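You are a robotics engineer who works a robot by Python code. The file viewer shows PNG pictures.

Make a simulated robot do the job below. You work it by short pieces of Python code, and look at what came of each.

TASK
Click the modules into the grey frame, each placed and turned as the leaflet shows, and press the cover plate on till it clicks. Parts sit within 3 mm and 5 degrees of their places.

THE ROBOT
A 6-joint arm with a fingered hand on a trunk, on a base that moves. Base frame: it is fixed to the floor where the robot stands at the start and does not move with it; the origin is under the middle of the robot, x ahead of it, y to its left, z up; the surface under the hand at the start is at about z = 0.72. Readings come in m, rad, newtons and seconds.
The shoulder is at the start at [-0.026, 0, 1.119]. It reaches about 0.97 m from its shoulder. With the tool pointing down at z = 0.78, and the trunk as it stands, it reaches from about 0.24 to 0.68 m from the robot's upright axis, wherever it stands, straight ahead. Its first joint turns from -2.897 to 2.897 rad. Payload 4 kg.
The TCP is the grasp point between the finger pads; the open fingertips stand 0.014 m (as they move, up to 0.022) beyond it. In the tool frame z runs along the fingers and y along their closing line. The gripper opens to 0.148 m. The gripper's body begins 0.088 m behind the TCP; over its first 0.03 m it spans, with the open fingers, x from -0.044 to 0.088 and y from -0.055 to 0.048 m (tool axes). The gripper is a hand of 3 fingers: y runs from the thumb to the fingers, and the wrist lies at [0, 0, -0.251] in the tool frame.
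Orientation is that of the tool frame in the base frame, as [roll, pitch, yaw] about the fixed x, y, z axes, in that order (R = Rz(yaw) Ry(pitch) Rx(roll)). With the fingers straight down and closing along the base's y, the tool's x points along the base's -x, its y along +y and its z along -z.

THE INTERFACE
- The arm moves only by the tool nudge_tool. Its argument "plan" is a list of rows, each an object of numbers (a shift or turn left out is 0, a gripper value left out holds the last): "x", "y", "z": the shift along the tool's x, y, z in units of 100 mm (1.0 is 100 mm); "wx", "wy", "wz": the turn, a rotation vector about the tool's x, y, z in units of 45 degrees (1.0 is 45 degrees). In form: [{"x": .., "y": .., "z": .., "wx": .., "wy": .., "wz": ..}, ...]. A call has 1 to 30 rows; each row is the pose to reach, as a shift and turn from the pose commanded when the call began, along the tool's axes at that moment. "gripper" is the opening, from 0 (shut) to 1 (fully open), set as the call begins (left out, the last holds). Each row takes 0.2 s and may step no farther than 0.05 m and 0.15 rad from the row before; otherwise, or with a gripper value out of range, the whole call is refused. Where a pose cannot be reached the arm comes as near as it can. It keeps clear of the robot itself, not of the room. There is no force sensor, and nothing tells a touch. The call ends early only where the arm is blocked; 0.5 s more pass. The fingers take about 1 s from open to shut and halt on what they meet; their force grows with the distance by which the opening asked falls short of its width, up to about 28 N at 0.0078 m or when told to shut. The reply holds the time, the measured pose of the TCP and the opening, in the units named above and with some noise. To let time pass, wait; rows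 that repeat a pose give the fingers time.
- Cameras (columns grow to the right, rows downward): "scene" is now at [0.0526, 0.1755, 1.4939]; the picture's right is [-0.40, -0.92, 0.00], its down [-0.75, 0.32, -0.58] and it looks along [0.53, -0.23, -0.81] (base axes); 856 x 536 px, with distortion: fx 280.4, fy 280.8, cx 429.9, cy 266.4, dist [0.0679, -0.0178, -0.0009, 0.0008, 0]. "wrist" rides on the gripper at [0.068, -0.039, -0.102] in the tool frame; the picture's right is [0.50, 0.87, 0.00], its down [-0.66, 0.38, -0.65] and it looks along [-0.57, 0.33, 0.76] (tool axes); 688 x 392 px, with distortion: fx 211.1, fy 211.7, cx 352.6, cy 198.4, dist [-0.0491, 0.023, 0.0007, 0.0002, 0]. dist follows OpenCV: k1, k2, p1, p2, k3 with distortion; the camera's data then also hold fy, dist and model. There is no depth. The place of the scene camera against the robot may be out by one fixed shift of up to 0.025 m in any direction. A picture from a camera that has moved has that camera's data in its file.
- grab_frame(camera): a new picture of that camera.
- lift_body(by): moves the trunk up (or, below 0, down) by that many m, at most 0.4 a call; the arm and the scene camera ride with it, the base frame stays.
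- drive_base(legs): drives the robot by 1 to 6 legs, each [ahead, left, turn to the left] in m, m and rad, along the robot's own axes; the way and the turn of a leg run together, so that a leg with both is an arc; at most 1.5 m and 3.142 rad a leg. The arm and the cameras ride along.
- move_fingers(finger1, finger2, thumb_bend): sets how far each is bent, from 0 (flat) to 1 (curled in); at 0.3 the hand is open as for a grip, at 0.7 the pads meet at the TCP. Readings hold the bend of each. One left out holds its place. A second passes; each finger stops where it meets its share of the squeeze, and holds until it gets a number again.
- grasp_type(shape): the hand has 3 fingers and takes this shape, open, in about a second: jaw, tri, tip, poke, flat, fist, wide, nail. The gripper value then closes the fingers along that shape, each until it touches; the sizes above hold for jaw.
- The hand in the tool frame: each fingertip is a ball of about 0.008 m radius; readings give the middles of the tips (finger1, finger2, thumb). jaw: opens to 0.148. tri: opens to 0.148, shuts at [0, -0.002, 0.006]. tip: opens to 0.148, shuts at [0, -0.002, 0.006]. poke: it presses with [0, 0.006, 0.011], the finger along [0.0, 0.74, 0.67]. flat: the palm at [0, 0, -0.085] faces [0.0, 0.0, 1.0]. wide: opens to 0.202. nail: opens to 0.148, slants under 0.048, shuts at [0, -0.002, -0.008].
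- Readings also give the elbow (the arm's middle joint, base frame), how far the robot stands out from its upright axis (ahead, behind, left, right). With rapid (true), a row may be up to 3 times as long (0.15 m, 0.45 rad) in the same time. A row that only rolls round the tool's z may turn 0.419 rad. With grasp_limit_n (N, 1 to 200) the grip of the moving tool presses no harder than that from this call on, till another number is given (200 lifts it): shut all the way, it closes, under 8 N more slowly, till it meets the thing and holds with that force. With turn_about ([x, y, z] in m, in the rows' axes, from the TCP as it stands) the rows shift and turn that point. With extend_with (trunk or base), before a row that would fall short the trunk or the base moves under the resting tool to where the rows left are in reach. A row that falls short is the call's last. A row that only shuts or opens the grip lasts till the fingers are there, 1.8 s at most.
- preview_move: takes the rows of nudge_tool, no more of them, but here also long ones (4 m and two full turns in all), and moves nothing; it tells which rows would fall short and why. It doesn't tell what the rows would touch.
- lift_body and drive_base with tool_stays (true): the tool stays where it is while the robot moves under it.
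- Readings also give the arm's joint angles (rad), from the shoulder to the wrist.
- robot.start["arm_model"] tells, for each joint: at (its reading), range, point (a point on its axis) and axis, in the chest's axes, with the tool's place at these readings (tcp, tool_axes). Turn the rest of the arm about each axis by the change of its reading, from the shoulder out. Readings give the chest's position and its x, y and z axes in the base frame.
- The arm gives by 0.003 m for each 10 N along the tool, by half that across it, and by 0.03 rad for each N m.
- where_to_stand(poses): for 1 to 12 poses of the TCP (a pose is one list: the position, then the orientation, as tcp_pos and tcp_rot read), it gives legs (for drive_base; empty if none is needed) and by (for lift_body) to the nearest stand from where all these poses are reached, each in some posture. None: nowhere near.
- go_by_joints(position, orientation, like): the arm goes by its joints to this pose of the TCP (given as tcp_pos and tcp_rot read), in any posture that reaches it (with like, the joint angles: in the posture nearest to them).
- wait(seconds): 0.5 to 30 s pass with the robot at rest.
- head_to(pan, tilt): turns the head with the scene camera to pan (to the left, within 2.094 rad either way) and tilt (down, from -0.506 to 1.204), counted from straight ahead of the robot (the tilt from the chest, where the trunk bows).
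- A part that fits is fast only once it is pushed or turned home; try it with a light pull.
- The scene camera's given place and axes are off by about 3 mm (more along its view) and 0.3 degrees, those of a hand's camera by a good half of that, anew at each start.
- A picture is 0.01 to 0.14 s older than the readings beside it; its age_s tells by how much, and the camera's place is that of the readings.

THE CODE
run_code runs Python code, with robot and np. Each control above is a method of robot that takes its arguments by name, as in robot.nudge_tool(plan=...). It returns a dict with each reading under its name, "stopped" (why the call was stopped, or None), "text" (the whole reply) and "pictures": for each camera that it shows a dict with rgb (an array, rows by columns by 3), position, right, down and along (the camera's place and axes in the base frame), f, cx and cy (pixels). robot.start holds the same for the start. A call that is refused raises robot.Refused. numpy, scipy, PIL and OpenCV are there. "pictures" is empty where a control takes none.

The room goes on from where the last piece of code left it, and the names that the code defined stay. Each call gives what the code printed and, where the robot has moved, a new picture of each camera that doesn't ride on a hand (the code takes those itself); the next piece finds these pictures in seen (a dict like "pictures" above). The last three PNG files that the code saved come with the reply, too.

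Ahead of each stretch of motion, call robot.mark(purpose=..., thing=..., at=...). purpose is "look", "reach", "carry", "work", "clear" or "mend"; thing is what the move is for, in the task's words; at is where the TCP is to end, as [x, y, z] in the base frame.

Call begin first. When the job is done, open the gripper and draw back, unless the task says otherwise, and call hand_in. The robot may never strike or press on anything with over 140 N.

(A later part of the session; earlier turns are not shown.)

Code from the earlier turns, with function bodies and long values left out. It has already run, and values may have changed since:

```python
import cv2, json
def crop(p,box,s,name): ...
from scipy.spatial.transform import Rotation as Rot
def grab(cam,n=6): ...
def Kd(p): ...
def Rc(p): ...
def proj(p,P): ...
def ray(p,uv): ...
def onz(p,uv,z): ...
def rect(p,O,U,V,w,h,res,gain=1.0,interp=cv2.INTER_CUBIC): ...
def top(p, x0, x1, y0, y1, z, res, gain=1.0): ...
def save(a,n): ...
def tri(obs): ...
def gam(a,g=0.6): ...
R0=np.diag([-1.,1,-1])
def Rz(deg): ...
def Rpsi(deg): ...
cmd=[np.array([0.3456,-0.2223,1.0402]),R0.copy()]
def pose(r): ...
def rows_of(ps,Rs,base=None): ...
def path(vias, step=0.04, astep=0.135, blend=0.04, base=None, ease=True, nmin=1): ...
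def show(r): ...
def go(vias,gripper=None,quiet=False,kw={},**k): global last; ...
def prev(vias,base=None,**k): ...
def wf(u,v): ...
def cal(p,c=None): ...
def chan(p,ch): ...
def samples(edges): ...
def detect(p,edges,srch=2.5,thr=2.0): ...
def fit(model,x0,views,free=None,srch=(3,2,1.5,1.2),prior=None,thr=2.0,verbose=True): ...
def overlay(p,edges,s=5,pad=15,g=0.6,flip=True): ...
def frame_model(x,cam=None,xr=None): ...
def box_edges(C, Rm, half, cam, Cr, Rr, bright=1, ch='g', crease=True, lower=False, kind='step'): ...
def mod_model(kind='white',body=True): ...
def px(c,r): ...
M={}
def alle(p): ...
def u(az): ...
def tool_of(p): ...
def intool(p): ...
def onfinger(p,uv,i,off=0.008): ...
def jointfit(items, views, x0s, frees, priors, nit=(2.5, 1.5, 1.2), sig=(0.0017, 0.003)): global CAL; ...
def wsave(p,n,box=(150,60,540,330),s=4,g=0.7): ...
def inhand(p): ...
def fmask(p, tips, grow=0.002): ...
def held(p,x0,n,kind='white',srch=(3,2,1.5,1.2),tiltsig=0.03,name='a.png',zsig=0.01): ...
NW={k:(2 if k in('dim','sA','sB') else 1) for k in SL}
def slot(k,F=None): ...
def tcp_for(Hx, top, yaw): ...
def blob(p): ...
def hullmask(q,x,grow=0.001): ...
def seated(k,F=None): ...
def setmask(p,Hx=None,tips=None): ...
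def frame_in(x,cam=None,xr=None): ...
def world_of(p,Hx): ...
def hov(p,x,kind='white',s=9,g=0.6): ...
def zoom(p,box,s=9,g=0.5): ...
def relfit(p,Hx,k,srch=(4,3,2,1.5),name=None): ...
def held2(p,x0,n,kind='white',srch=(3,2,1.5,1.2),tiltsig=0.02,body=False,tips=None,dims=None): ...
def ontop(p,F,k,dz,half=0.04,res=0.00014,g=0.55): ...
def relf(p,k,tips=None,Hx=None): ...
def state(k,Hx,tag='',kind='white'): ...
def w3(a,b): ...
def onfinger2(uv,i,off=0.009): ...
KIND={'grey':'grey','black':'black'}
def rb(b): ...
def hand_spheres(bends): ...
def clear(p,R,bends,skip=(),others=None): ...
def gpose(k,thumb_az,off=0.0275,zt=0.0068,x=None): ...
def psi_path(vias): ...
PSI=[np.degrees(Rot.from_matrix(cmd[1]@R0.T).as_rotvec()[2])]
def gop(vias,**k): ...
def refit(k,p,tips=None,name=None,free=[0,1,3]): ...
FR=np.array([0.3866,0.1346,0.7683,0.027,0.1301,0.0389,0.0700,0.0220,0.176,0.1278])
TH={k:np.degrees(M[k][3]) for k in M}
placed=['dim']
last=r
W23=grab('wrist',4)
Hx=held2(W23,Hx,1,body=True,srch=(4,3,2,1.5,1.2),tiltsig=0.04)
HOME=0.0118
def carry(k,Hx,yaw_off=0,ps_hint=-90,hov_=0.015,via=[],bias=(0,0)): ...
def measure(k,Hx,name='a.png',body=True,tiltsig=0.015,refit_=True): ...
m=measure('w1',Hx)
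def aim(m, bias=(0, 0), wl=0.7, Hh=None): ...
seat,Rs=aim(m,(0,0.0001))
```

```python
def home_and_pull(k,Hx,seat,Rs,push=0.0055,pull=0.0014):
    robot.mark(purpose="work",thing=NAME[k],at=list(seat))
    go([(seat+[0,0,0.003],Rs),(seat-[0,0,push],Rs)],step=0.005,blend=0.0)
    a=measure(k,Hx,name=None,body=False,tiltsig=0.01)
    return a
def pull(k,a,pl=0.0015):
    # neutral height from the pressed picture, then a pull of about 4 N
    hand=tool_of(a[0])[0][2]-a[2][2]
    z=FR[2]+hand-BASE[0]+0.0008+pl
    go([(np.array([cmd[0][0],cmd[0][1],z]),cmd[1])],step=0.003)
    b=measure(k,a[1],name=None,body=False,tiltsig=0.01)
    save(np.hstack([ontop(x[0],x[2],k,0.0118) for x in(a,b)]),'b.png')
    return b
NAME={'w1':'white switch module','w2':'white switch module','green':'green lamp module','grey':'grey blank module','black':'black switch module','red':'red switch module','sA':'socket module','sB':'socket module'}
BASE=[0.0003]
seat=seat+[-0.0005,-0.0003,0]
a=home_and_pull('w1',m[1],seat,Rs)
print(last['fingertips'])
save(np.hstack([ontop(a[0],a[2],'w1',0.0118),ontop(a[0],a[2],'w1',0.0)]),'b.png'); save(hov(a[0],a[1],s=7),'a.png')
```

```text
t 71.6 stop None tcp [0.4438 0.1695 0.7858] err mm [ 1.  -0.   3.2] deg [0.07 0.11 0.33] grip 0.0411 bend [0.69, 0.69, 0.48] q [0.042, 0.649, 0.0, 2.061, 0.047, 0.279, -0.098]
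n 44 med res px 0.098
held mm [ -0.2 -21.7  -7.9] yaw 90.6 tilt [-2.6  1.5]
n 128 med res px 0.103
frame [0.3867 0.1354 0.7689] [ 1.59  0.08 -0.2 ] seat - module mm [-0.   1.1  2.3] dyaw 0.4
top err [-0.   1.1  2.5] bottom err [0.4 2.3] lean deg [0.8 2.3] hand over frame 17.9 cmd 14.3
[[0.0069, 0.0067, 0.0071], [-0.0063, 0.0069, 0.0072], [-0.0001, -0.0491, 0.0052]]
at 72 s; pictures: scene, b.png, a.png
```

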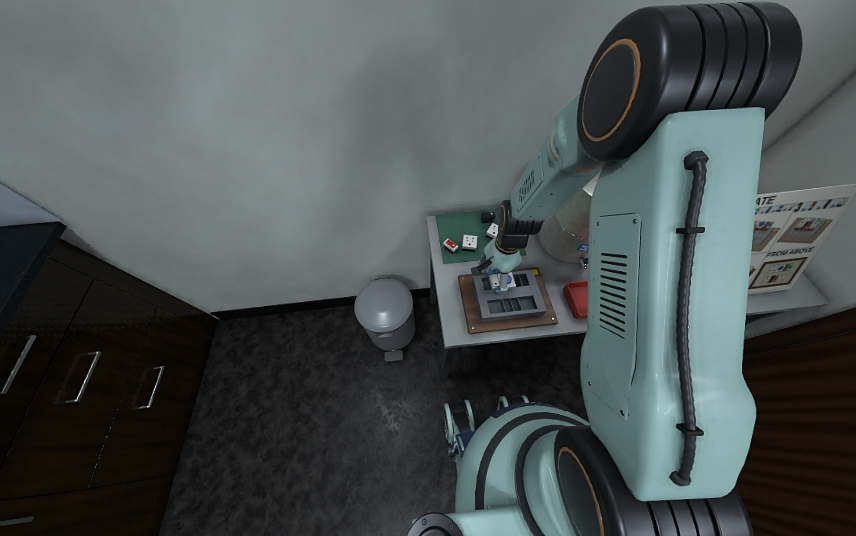

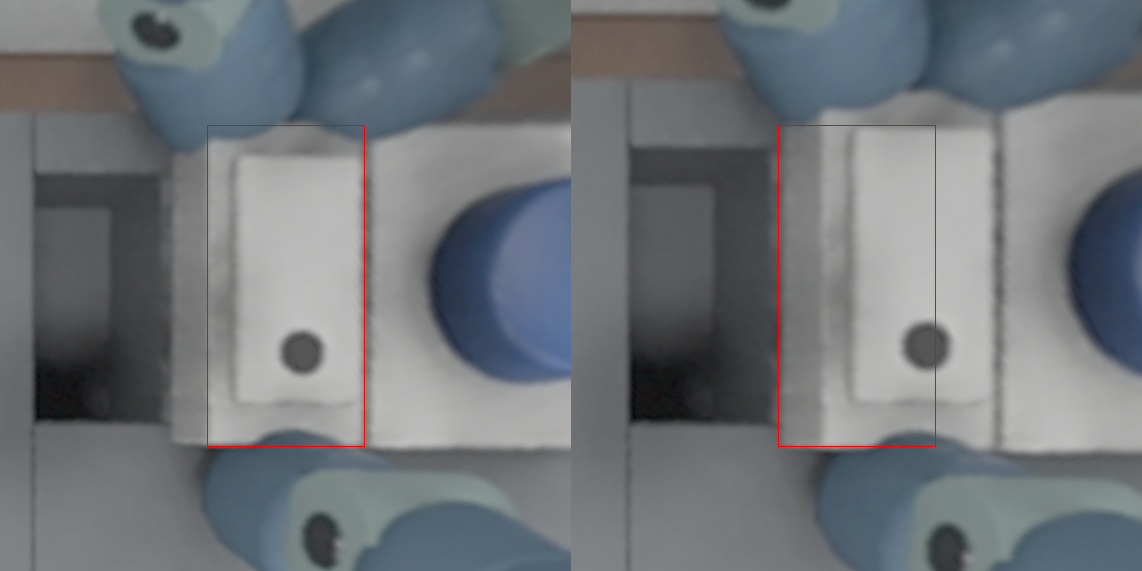

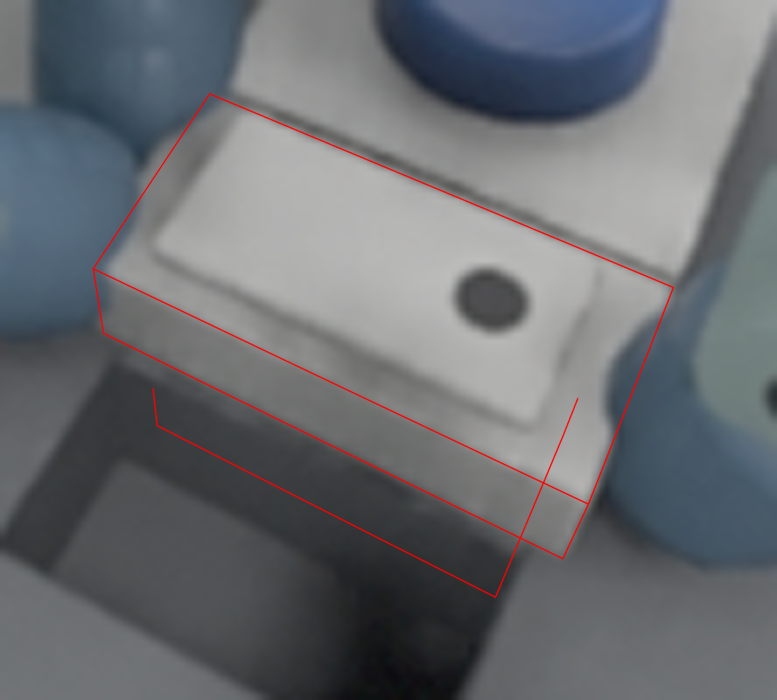

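```python
def quick(k,Hx):
    p=grab('wrist',3); setmask(p,Hx); p['mask']|=hullmask(p,seated(k),0.002)
    F=fit(frame_in,list(FR)+[0,0],[p],free=[0,1,2,3,10,11],srch=(4,3,2,1.5),prior=[.003,.003,.003,.01]+[1]*6+[.002,.002],thr=1.2,verbose=False)
    h=(tool_of(p)[0][2]-F[2]); print('hand over frame %.1f cmd %.1f  deflection %.1f  held top %.1f'%(h*1e3,(cmd[0][2]-FR[2])*1e3,(h-cmd[0][2]+FR[2])*1e3,(h+Hx[2])*1e3))
    return p,Hx,F,h
def shift_between(a,b,k):
    # how far the module's top moved on the frame between two pictures (mm, in the plane of its top)
    A,B=[ontop(x[0],x[2],k,0.0118).mean(2).astype(np.float32) for x in(a,b)]
    w=55 if NW[k]==1 else 110; T=A[285-125:285+125,285-w-25:285+w+10]
    S=cv2.matchTemplate(B[285-155:285+155,285-w-55:285+w+40],T,cv2.TM_CCOEFF_NORMED); _,v,_,l=cv2.minMaxLoc(S)
    print('top shifted mm',np.round((np.array(l)-30)*0.14,2),'match',round(v,3))
go([(seat-[0,0,0.0075],Rs)],step=0.002,quiet=True)
a=quick('w1',m[1])
def lightpull(k,a,pl=0.0022):
    go([(np.array([cmd[0][0],cmd[0][1],FR[2]+a[3]+pl]),cmd[1])],step=0.003,quiet=True)
    b=quick(k,a[1]); shift_between(a,b,k)
    save(np.hstack([ontop(x[0],x[2],k,0.0118) for x in(a,b)]),'b.png'); return b
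b=lightpull('w1',a)
```

```text
hand over frame 17.7 cmd 12.3  deflection 5.3  held top 10.1
hand over frame 18.8 cmd 19.9  deflection -1.1  held top 11.3
top shifted mm [0.   0.14] match 0.979
at 73 s; pictures: scene, b.png
```

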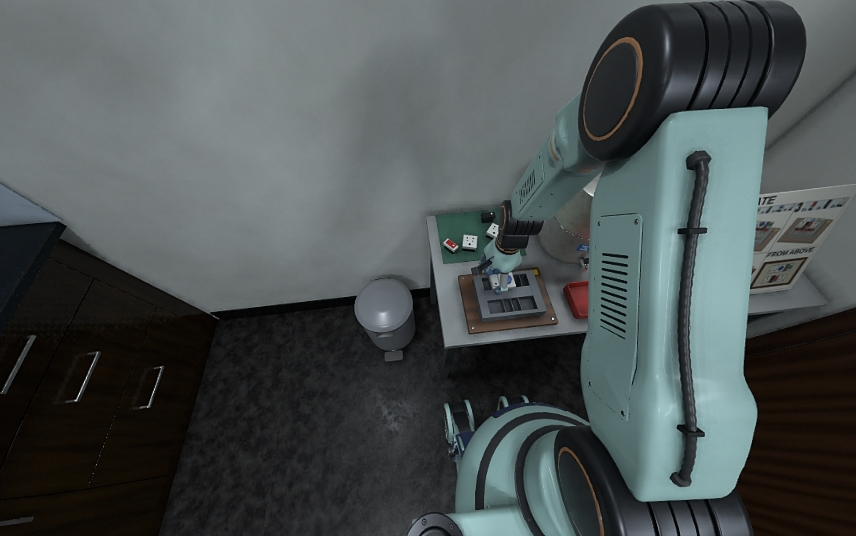

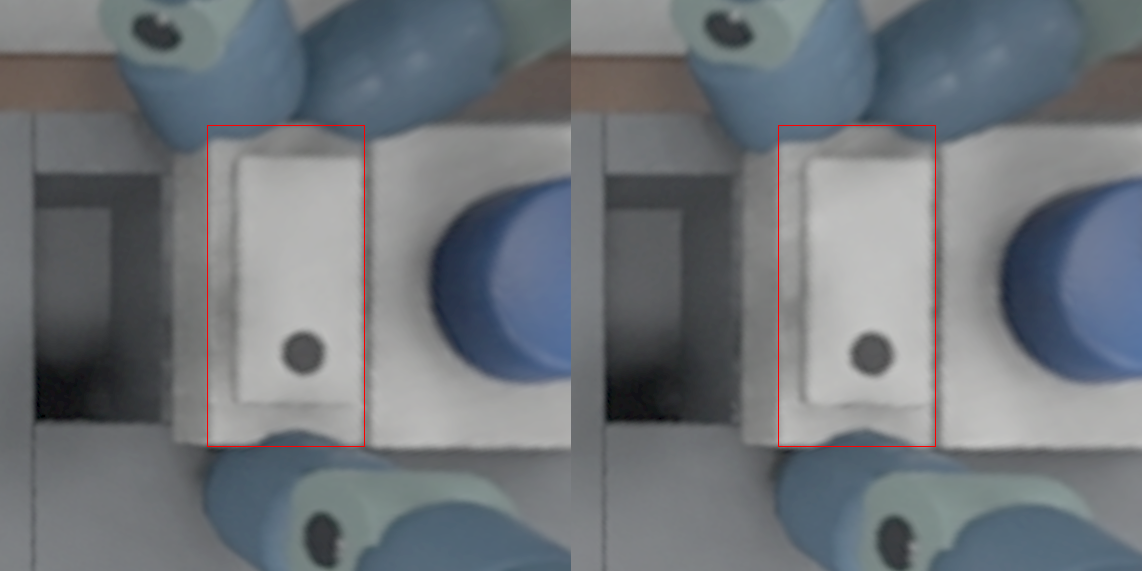

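```python
def release(k,thumb=0.42,pair=None):
    global last
    robot.mark(purpose="clear",thing=NAME[k],at=list(cmd[0]+[0,0,0.03]))
    kw=dict(thumb_bend=thumb)
    if pair: kw.update(finger1=pair,finger2=pair)
    last=robot.move_fingers(**kw); print(last['bend'],last['fingertips'])
    placed.append(k)
    PSI[0]+= (Rot.from_matrix(cmd[1]@R0.T).as_euler('xyz',degrees=True)[2]-PSI[0]+180)%360-180
def reach(k,taz,ps,off=0.027,zt=0.0050,hv=0.028,via=[]):
    g,_=gpose(k,taz,off,zt)
    robot.mark(purpose="reach",thing=NAME[k],at=list(g))
    back=cmd[1][:,1]*0.002
    zc=max(cmd[0][2]+0.036,0.818)
    mid=g+[0,0,zc-g[2]-0.008]
    f=0.88
    gop([(cmd[0]+back+[0,0,0.006],PSI[0]),(cmd[0]+back+[0,0,zc-cmd[0][2]],PSI[0])]+via+[(mid,PSI[0]+(ps-PSI[0])*f if not via else ps),(g+[0,0,hv],ps)],step=0.04,blend=0.02)
    p=grab('wrist',4); x=refit(k,p,name='a.png')
    e=tool_of(p)[0]-cmd[0]; print('hand err',np.round(e*1000,1))
    return p,x,e
release('w1')
k='green'; rc=reach(k,TH[k]+180,TH[k]-90)
wsave(rc[0],'b.png',(0,0,688,392),2)
```

```text
[0.7, 0.7, 0.43] [[0.007, 0.0035, 0.0062], [-0.0068, 0.0026, 0.0061], [-0.0013, -0.0622, 0.0052]]
t 77.1 stop None tcp [0.5583 0.0883 0.7864] err mm [-1.1  0.5 -0.7] deg [-0.05  0.22  0.06] grip 0.043 bend [0.71, 0.71, 0.43] q [0.175, 0.831, 0.0, 1.573, 0.042, 0.607, -1.897]
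n 63 med res px 0.176
green moved mm [ 0.1 -1.1  0. ] deg 0.1
hand err [-0.  -1.6 -0.4]
at 77 s; pictures: scene, a.png, b.png
```

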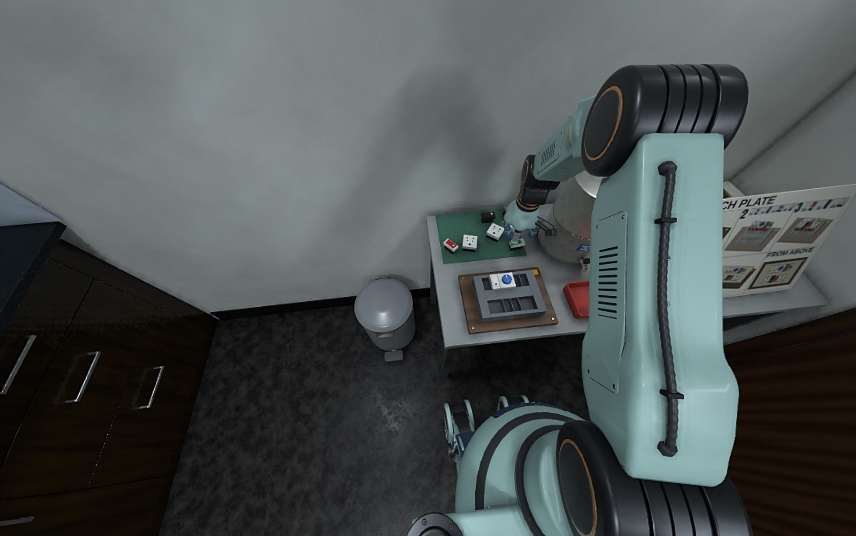

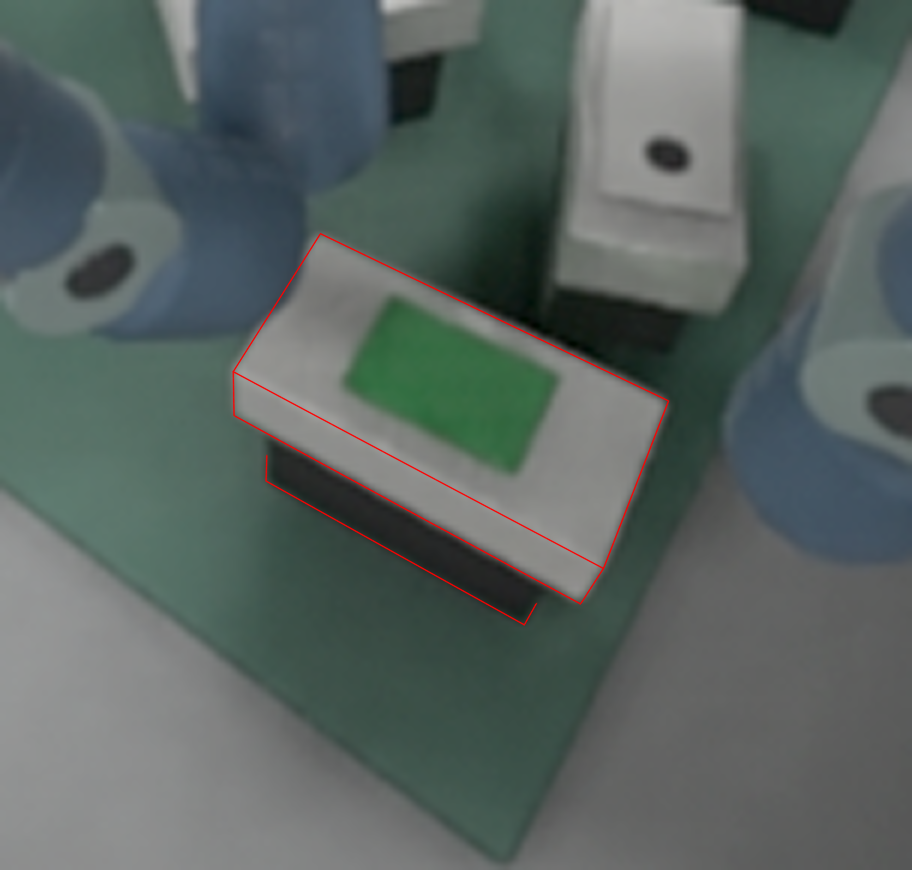

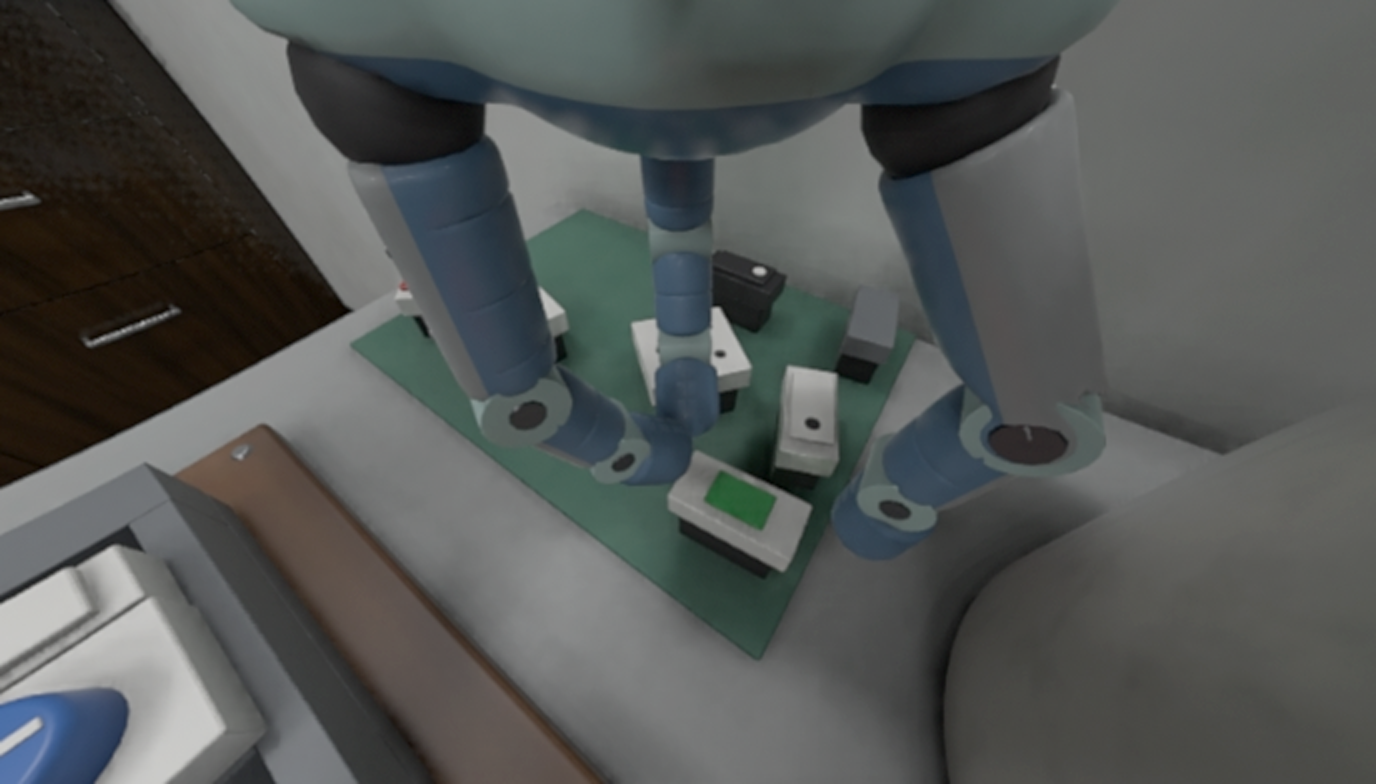

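```python
def grip(k,rc,taz_off,off=(0.029,0.0275),zt=0.0052,yawH=np.pi/2,pair=0.70,thumb=0.56):
    global last
    p,x,e=rc; x=x.copy(); x[:2]-=e[:2]; x[2]=0.7537
    taz=np.degrees(x[3])+taz_off; ps=(taz+90-PSI[0]+180)%360-180+PSI[0]
    g1,R=gpose(k,taz,off[0],zt,x); g2,_=gpose(k,taz,off[1],zt,x)
    gop([(g1+[0,0,0.011],ps),(g2,ps)],step=0.015,blend=0.003)
    last=robot.move_fingers(finger1=pair,finger2=pair,thumb_bend=thumb); print(last['bend'],last['fingertips'])
    p=grab('wrist',4); kind=KIND.get(k,'white')
    Hx=held2(p,[0,-0.022,-0.006,yawH],NW[k],kind,body=True,srch=(5,3,2,1.5,1.2),tiltsig=0.01)
    save(hov(p,Hx,kind,s=7,g=0.5),'b.png'); return Hx
Hx=grip('green',rc,180)
if abs(Hx[1]+0.022)<0.004 and abs(Hx[2]+0.0065)<0.002 and abs(np.degrees(Hx[3])-90)<4:
    robot.mark(purpose="carry",thing=NAME['green'],at=list(slot('green')+[0.021,0,0.019]))
    carry('green',Hx,hov_=0.012)
    m=measure('green',Hx)
```

```text
t 78.1 stop None tcp [0.5598 0.0912 0.7694] err mm [ 0.4  2.5 10.5] deg [-0.2  -0.02 -0.08] grip 0.0417 bend [0.72, 0.72, 0.43] q [0.169, 0.873, 0.0, 1.559, 0.038, 0.576, -1.887]
[0.71, 0.71, 0.5] [[0.0073, -0.0013, 0.0052], [-0.0064, -0.0014, 0.0041], [0.0003, -0.0457, 0.0064]]
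n 30 med res px 0.092
held mm [ -2.6 -21.3  -0. ] yaw 90.6 tilt [-2.1  0.6]
at 79 s; pictures: scene, b.png
```

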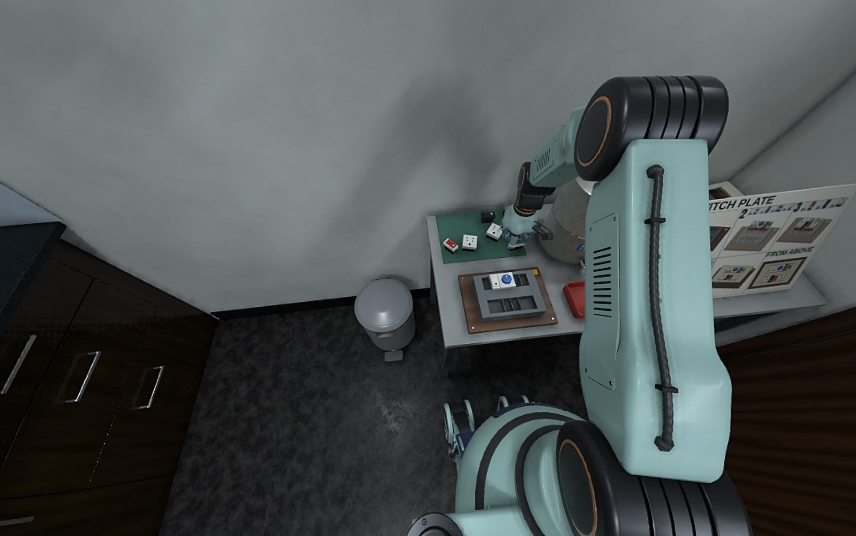

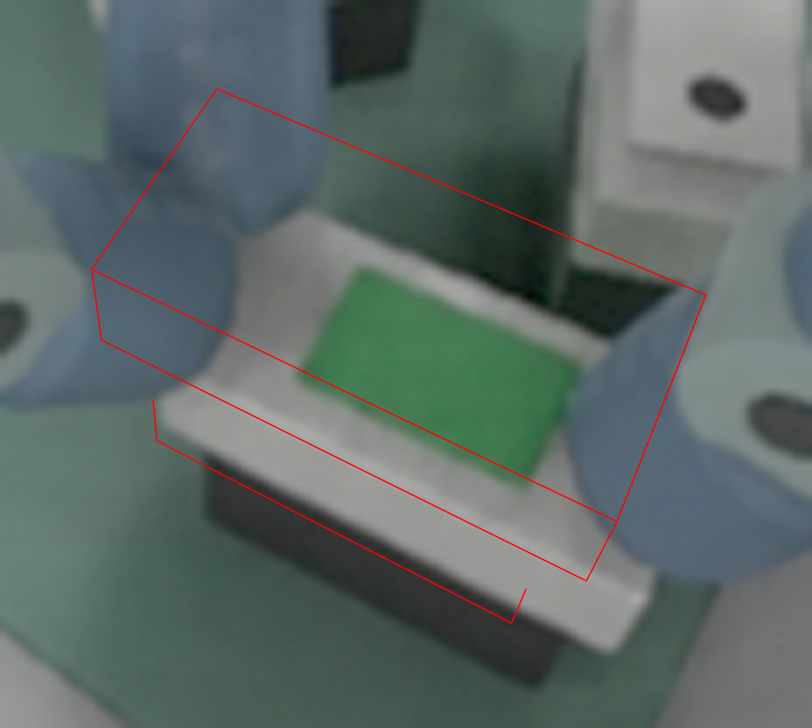

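```python
robot.mark(purpose="mend",thing=NAME['green'],at=list(cmd[0]))
gop([(np.array([cmd[0][0]-0.0003,cmd[0][1]+0.0025,0.778]),PSI[0])],step=0.012)
last=robot.move_fingers(finger1=0.675,finger2=0.675,thumb_bend=0.385); print(last['bend'],last['fingertips'])
p=grab('wrist',4); x=refit('green',p,name='a.png'); e=tool_of(p)[0]-cmd[0]; print(e); rc=(p,x,e)
xb=refit('sB',p); xw=refit('w2',p)
wsave(p,'b.png',s=3)
```

```text
t 80.1 stop None tcp [0.5591 0.0914 0.7771] err mm [-0.   0.2 -0.9] deg [-0.14 -0.07  0.26] grip 0.0124 bend [0.71, 0.7, 0.56] q [0.169, 0.845, 0.0, 1.574, 0.04, 0.585, -1.895]
[0.67, 0.67, 0.42] [[0.0117, 0.0066, 0.0056], [-0.0114, 0.0068, 0.0056], [-0.0001, -0.0651, 0.0058]]
n 40 med res px 0.296
green moved mm [-0.1  1.5  0. ] deg 0.6
[-0.00062391 -0.00179957  0.00130384]
n 37 med res px 0.202
sB moved mm [ 1.  -0.4  0. ] deg -1.2
n 65 med res px 0.177
w2 moved mm [ 0.7 -1.   0. ] deg 0.4
at 81 s; pictures: scene, a.png, b.png
```

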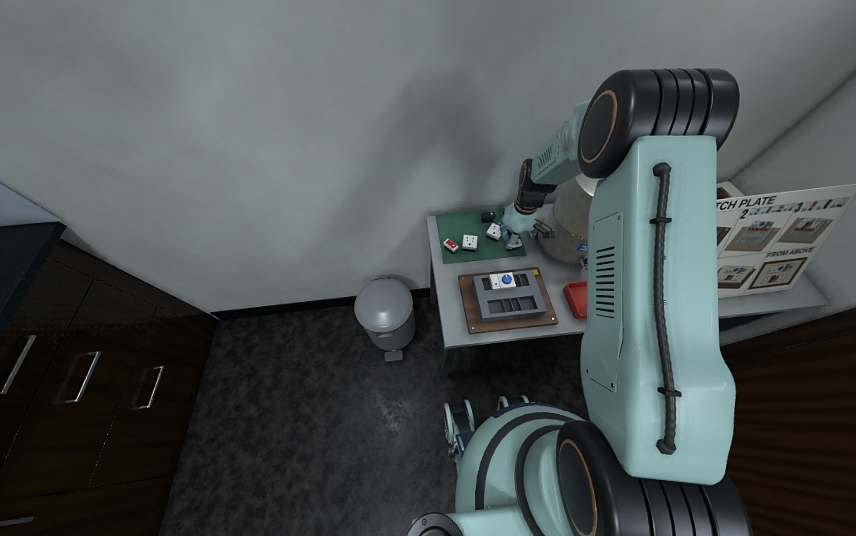

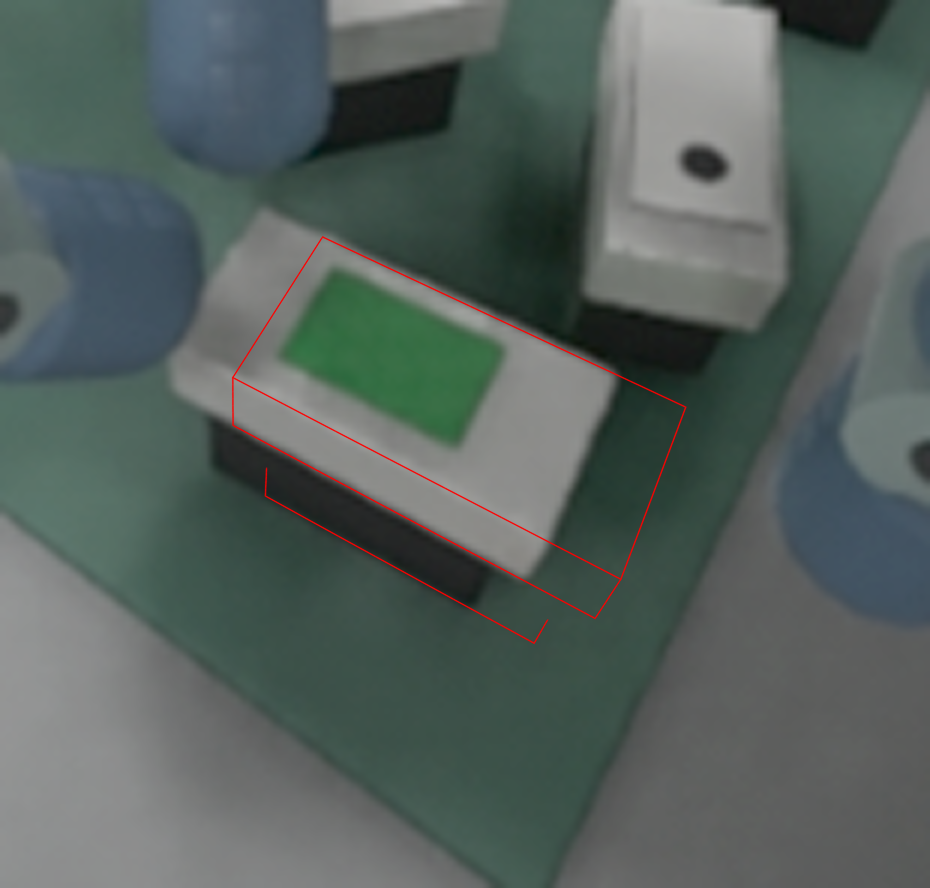

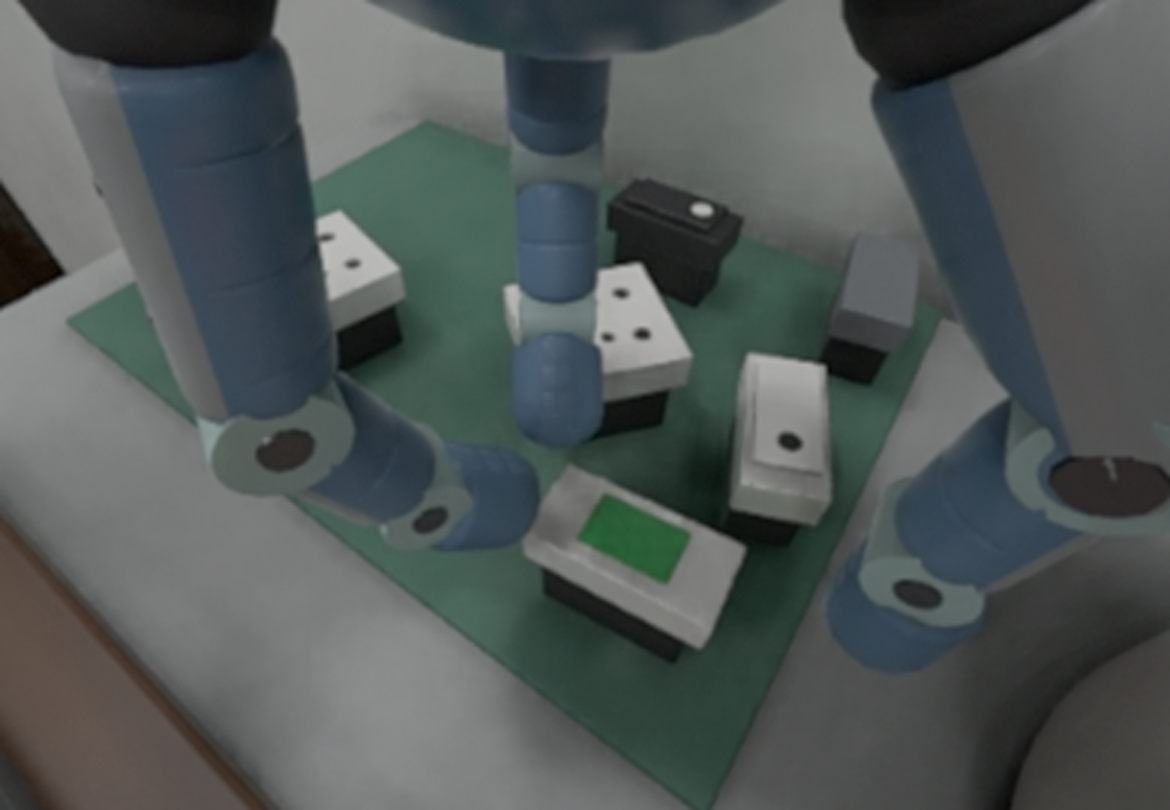

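```python
M['green'][:2]+=u(TH['green'])[:2]*0.008
x=refit('green',p,name='a.png'); rc=(p,x,e)
xx=x.copy(); xx[:2]-=e[:2]; M['green']=xx; print(xx[:4])
for off in(0.029,0.026,0.0225):
    print(off,clear(*gpose('green',np.degrees(xx[3])+180,off,0.0055),(0.675,0.675,0.39)))
```

```text
n 62 med res px 0.288
green moved mm [-0.2  1.4  0. ] deg 0.7
[0.5620568  0.07215254 0.75408103 1.7009182 ]
0.029 {'sB': np.float64(-1.0), 'green': np.float64(4.5), 'w2': np.float64(21.0)}
0.026 {'sB': np.float64(-0.6), 'green': np.float64(1.5), 'w2': np.float64(21.8)}
0.0225 {'green': np.float64(-2.0), 'sB': np.float64(0.5), 'w2': np.float64(22.8)}
at 81 s; pictures: a.png
```

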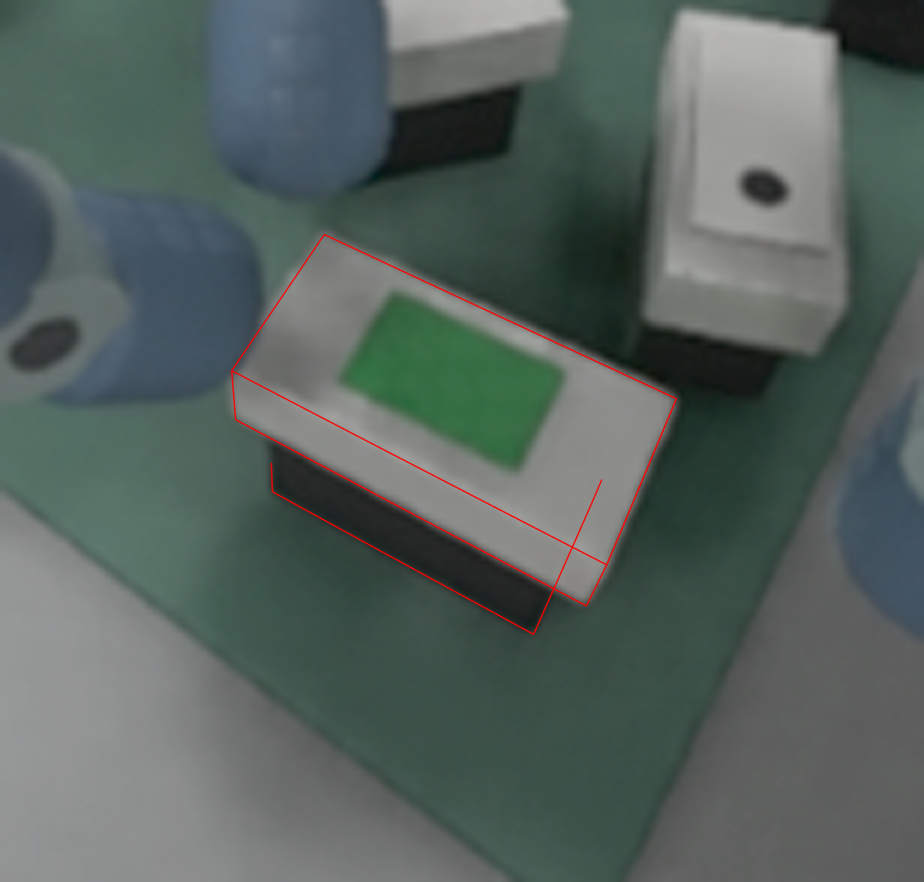

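```python
for dy in(4,6,8): print(dy,clear(*gpose('green',np.degrees(xx[3])+180+dy,0.029,0.0055),(0.675,0.675,0.39)))
def grip(k,rc,taz_off,off=(0.029,0.0245),zt=0.0052,yawH=np.pi/2,pair=0.695,thumb=0.54,dyaw=(0,0),ztop=0.0125):
    global last
    p,x,e=rc; x=x.copy(); x[:2]-=e[:2]; x[2]=0.7537
    taz=np.degrees(x[3])+taz_off; ps=(taz+90-PSI[0]+180)%360-180+PSI[0]
    g1,R=gpose(k,taz+dyaw[0],off[0],zt,x); g2,_=gpose(k,taz+dyaw[1],off[1],zt,x)
    r=gop([(g1+[0,0,ztop+0.003],ps+dyaw[0]),(g1+[0,0,0.002],ps+dyaw[0]),(g2,ps+dyaw[1])],step=0.009,blend=0.0)
    if r['tcp_pos'][2]-cmd[0][2]>0.0035: print('blocked high'); return None
    last=robot.move_fingers(finger1=pair,finger2=pair,thumb_bend=thumb); print(last['bend'],last['fingertips'])
    p=grab('wrist',4); kind=KIND.get(k,'white')
    Hx=held2(p,[0,-0.021,-0.006,yawH],NW[k],kind,body=True,srch=(5,3,2,1.5,1.2),tiltsig=0.01)
    save(hov(p,Hx,kind,s=7,g=0.5),'b.png'); return Hx
def okgrip(Hx,yaw=90): return Hx is not None and abs(Hx[1]+0.021)<0.004 and abs(Hx[2]+0.0065)<0.0025 and abs(np.degrees(Hx[3])-yaw)<5 and abs(Hx[0])<0.003
robot.mark(purpose="reach",thing=NAME['green'],at=list(gpose('green',277,0.025,0.0052)[0]))
Hx=grip('green',rc,180,dyaw=(6,2.5))
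if okgrip(Hx):
    robot.mark(purpose="carry",thing=NAME['green'],at=list(slot('green')+[0.021,0,0.019]))
    carry('green',Hx,hov_=0.012)
    m=measure('green',Hx)
```

```text
4 {'sB': np.float64(1.3), 'green': np.float64(4.0), 'w2': np.float64(18.4)}
6 {'sB': np.float64(2.6), 'green': np.float64(3.9), 'w2': np.float64(17.1)}
8 {'green': np.float64(3.9), 'sB': np.float64(3.9), 'w2': np.float64(15.8)}
t 82.7 stop None tcp [0.5572 0.0971 0.7583] err mm [-0.6  0.8 -0.6] deg [0.06 0.19 0.16] grip 0.0615 bend [0.67, 0.67, 0.4] q [0.159, 0.883, 0.0, 1.567, 0.04, 0.557, -1.939]
[0.67, 0.68, 0.51] [[0.0094, 0.0091, 0.0057], [-0.009, 0.0075, 0.0058], [0.0001, -0.0466, 0.0071]]
n 62 med res px 0.108
held mm [ -0.8 -19.2  -4.2] yaw 87.3 tilt [-0.3  1.2]
t 87.3 stop None tcp [0.4424 0.0795 0.8142] err mm [ 0.1 -1.7 -1.1] deg [ 0.01 -0.09 -0.03] grip 0.0417 bend [0.68, 0.68, 0.51] q [0.237, 0.597, 0.0, 2.032, 0.086, 0.377, -0.389]
n 62 med res px 0.182
held mm [ -0.3 -19.2  -5. ] yaw 87.7 tilt [0.1 1.1]
n 72 med res px 0.103
frame [0.3856 0.1363 0.7686] [ 1.53 -0.08  0.05] seat - module mm [  0.9   3.  -29.8] dyaw -0.3
top err [  0.9   3.  -29.8] bottom err [1.5 2.9] lean deg [ 1.  -0.1] hand over frame 46.8 cmd 47.0
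at 87 s; pictures: scene, b.png, a.png
```

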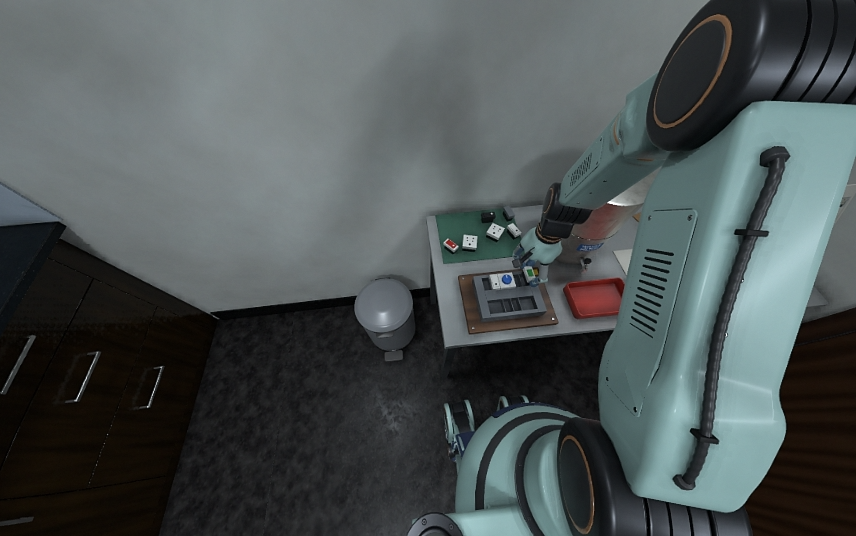

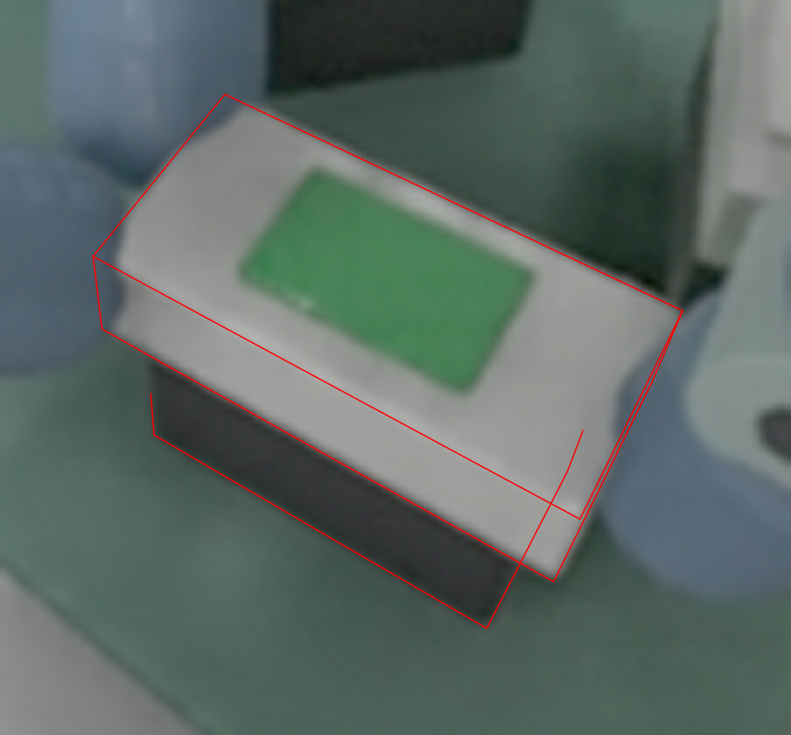

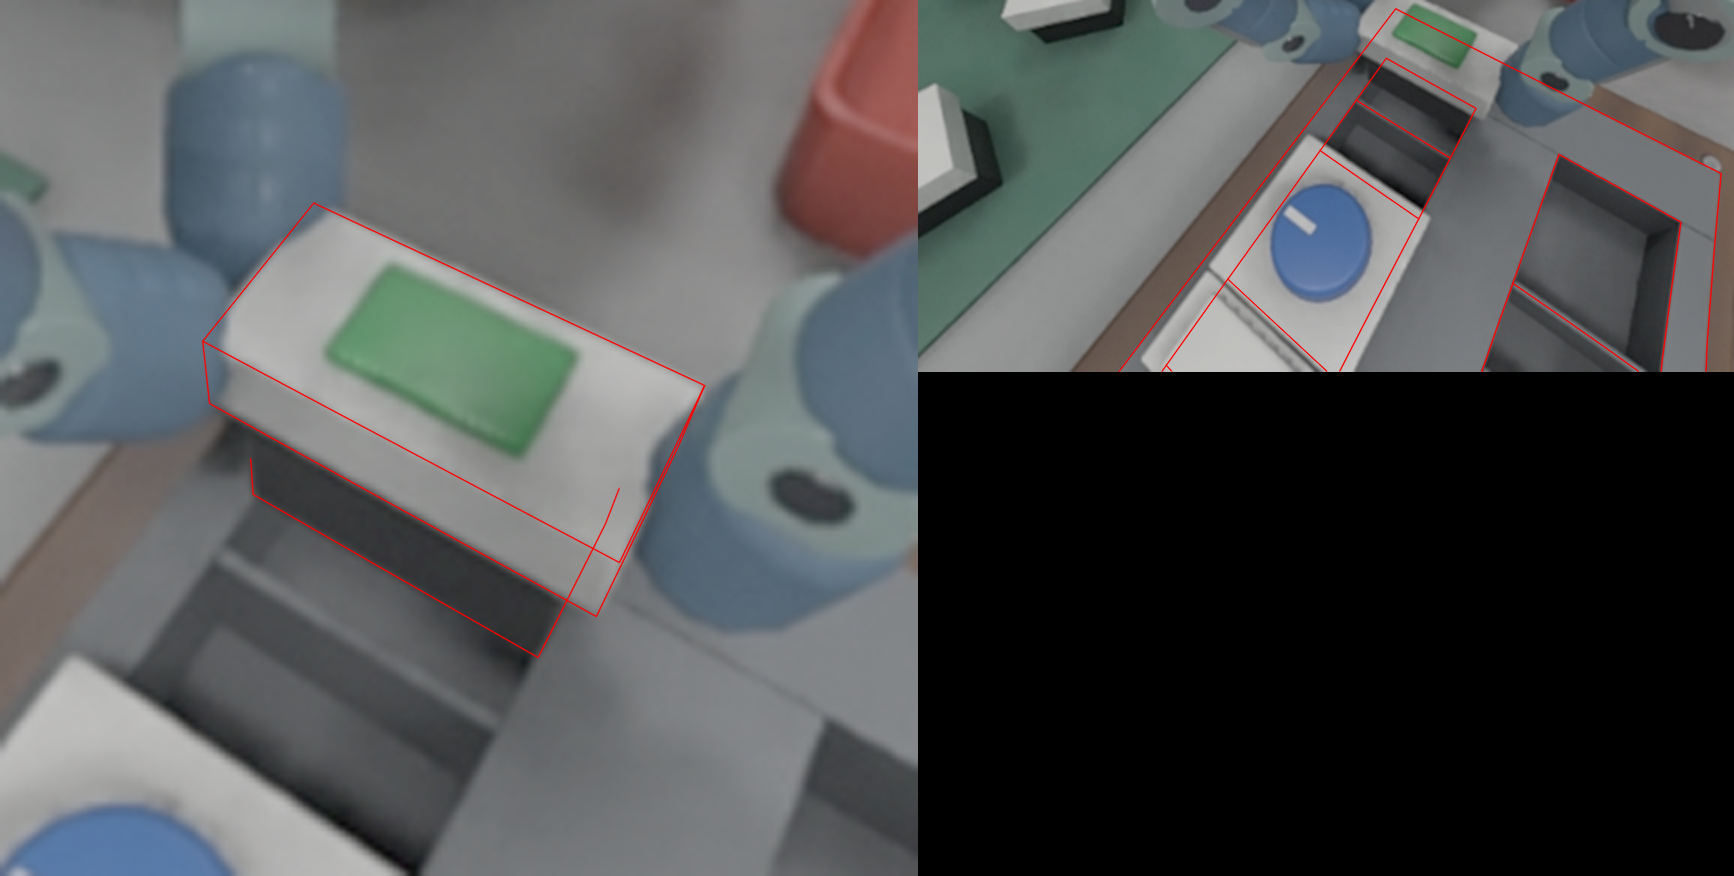

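```python
seat,Rs=aim(m,(0,-0.0004))
go([(seat+[0,0,0.0215],Rs)],step=0.005)
m2=measure('green',m[1],refit_=False)
```

```text
t 88.0 stop None tcp [0.4431 0.0838 0.8077] err mm [-0.2  0.1  0.6] deg [-0.11  0.16  0.3 ] grip 0.0417 bend [0.68, 0.68, 0.51] q [0.232, 0.613, 0.0, 2.033, 0.091, 0.353, -0.389]
n 71 med res px 0.1
frame [0.3865 0.1348 0.7689] [ 1.63 -0.03  0.01] seat - module mm [ -0.1   0.3 -22.7] dyaw -0.2
top err [ -0.1   0.3 -22.7] bottom err [0.2 0.3] lean deg [0.6 0. ] hand over frame 39.8 cmd 38.8
at 88 s; pictures: scene, a.png
```

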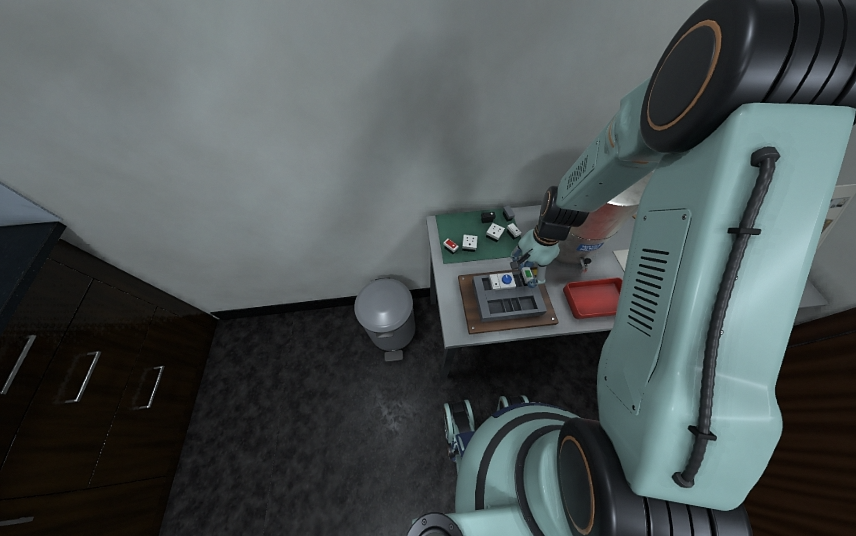

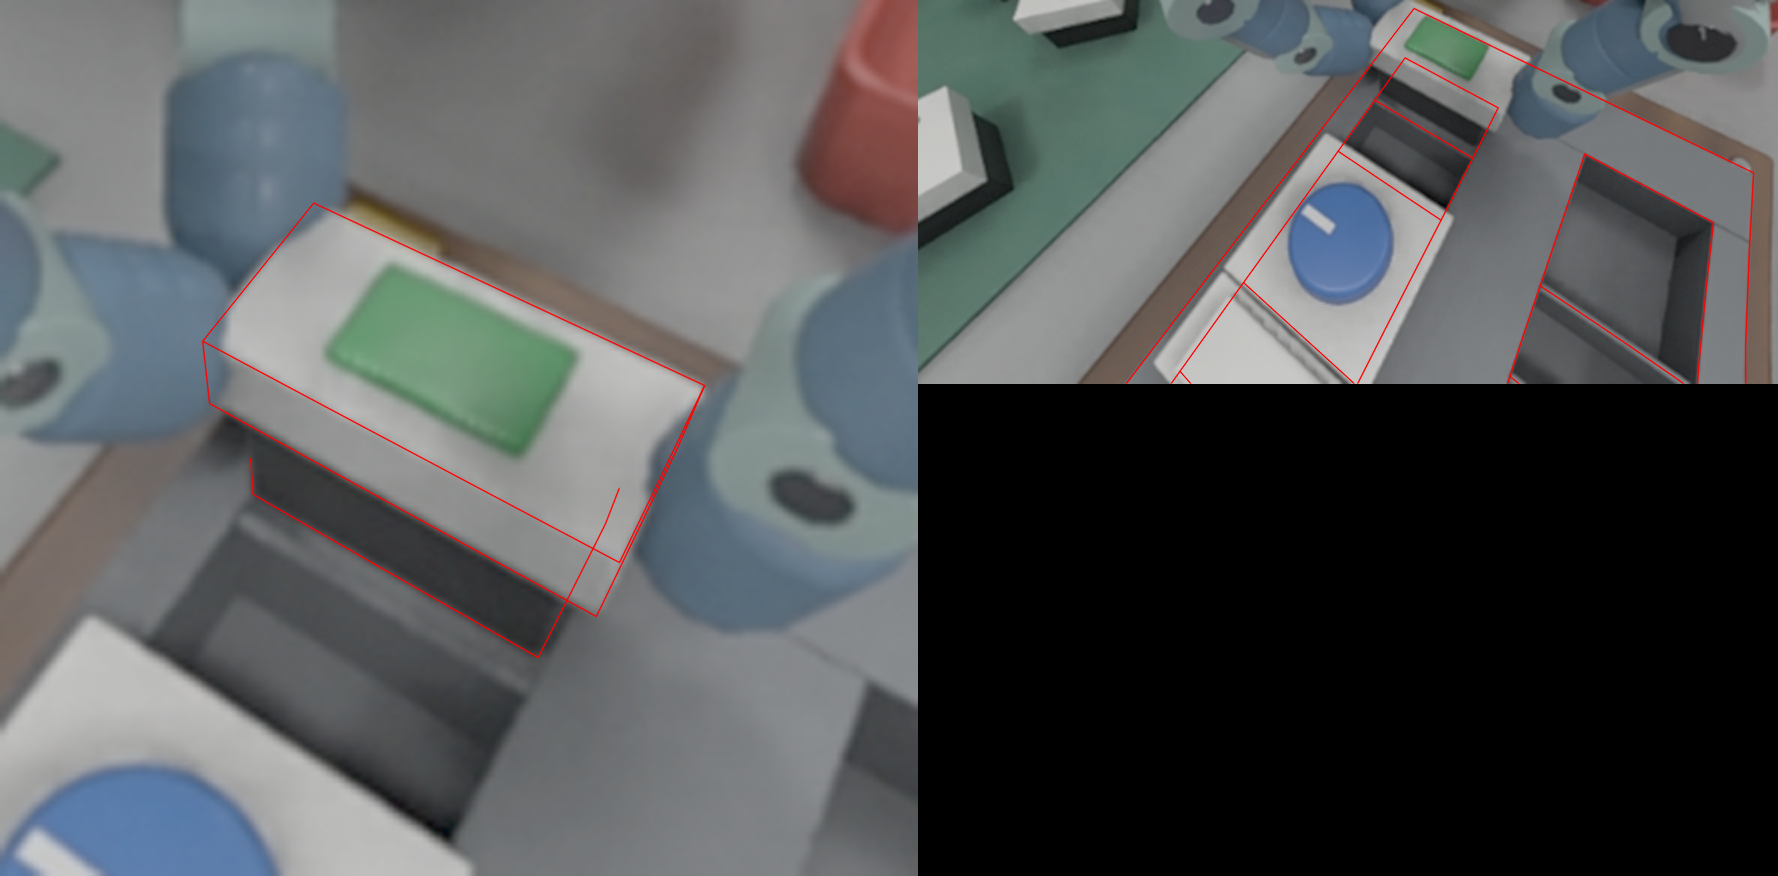

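```python
def push(k,m2,bias=(0,0),over=0.0055):
    p,Hm,F,d,dy,nrm=m2
    xy=cmd[0][:2]+d[:2]+nrm[:2]*0.018+bias
    base=(tool_of(p)[0][2]-F[2])-(cmd[0][2]-FR[2])
    hh=max(0.0108-Hm[2],0.0170)
    z=FR[2]+hh-base
    R=Rz(dy*0.7)@cmd[1]; Hw=cmd[1]@R0.T; xy=xy+((np.eye(3)-Rz(dy*0.7))@Hw@Hm[:3])[:2]
    robot.mark(purpose="work",thing=NAME[k],at=[xy[0],xy[1],z])
    go([(np.r_[xy,cmd[0][2]-0.0015],R),(np.r_[xy,z-over],R)],step=0.005,blend=0.0)
    print(last['fingertips'])
    return quick(k,Hm)
a=push('green',m2,over=0.0065)
b=lightpull('green',a,0.0018)
```

```text
t 89.9 stop None tcp [0.4443 0.0821 0.7855] err mm [ 0.9 -1.8  7.7] deg [-0.19  0.56 -0.16] grip 0.0417 bend [0.68, 0.68, 0.5] q [0.227, 0.674, 0.0, 2.007, 0.084, 0.326, -0.37]
[[0.0077, 0.0086, 0.0058], [-0.0075, 0.0078, 0.0059], [-0.0004, -0.0484, 0.0068]]
hand over frame 16.6 cmd 9.5  deflection 7.1  held top 11.6
hand over frame 18.0 cmd 18.4  deflection -0.4  held top 13.0
top shifted mm [0.  0.7] match 0.983
at 91 s; pictures: scene, b.png
```

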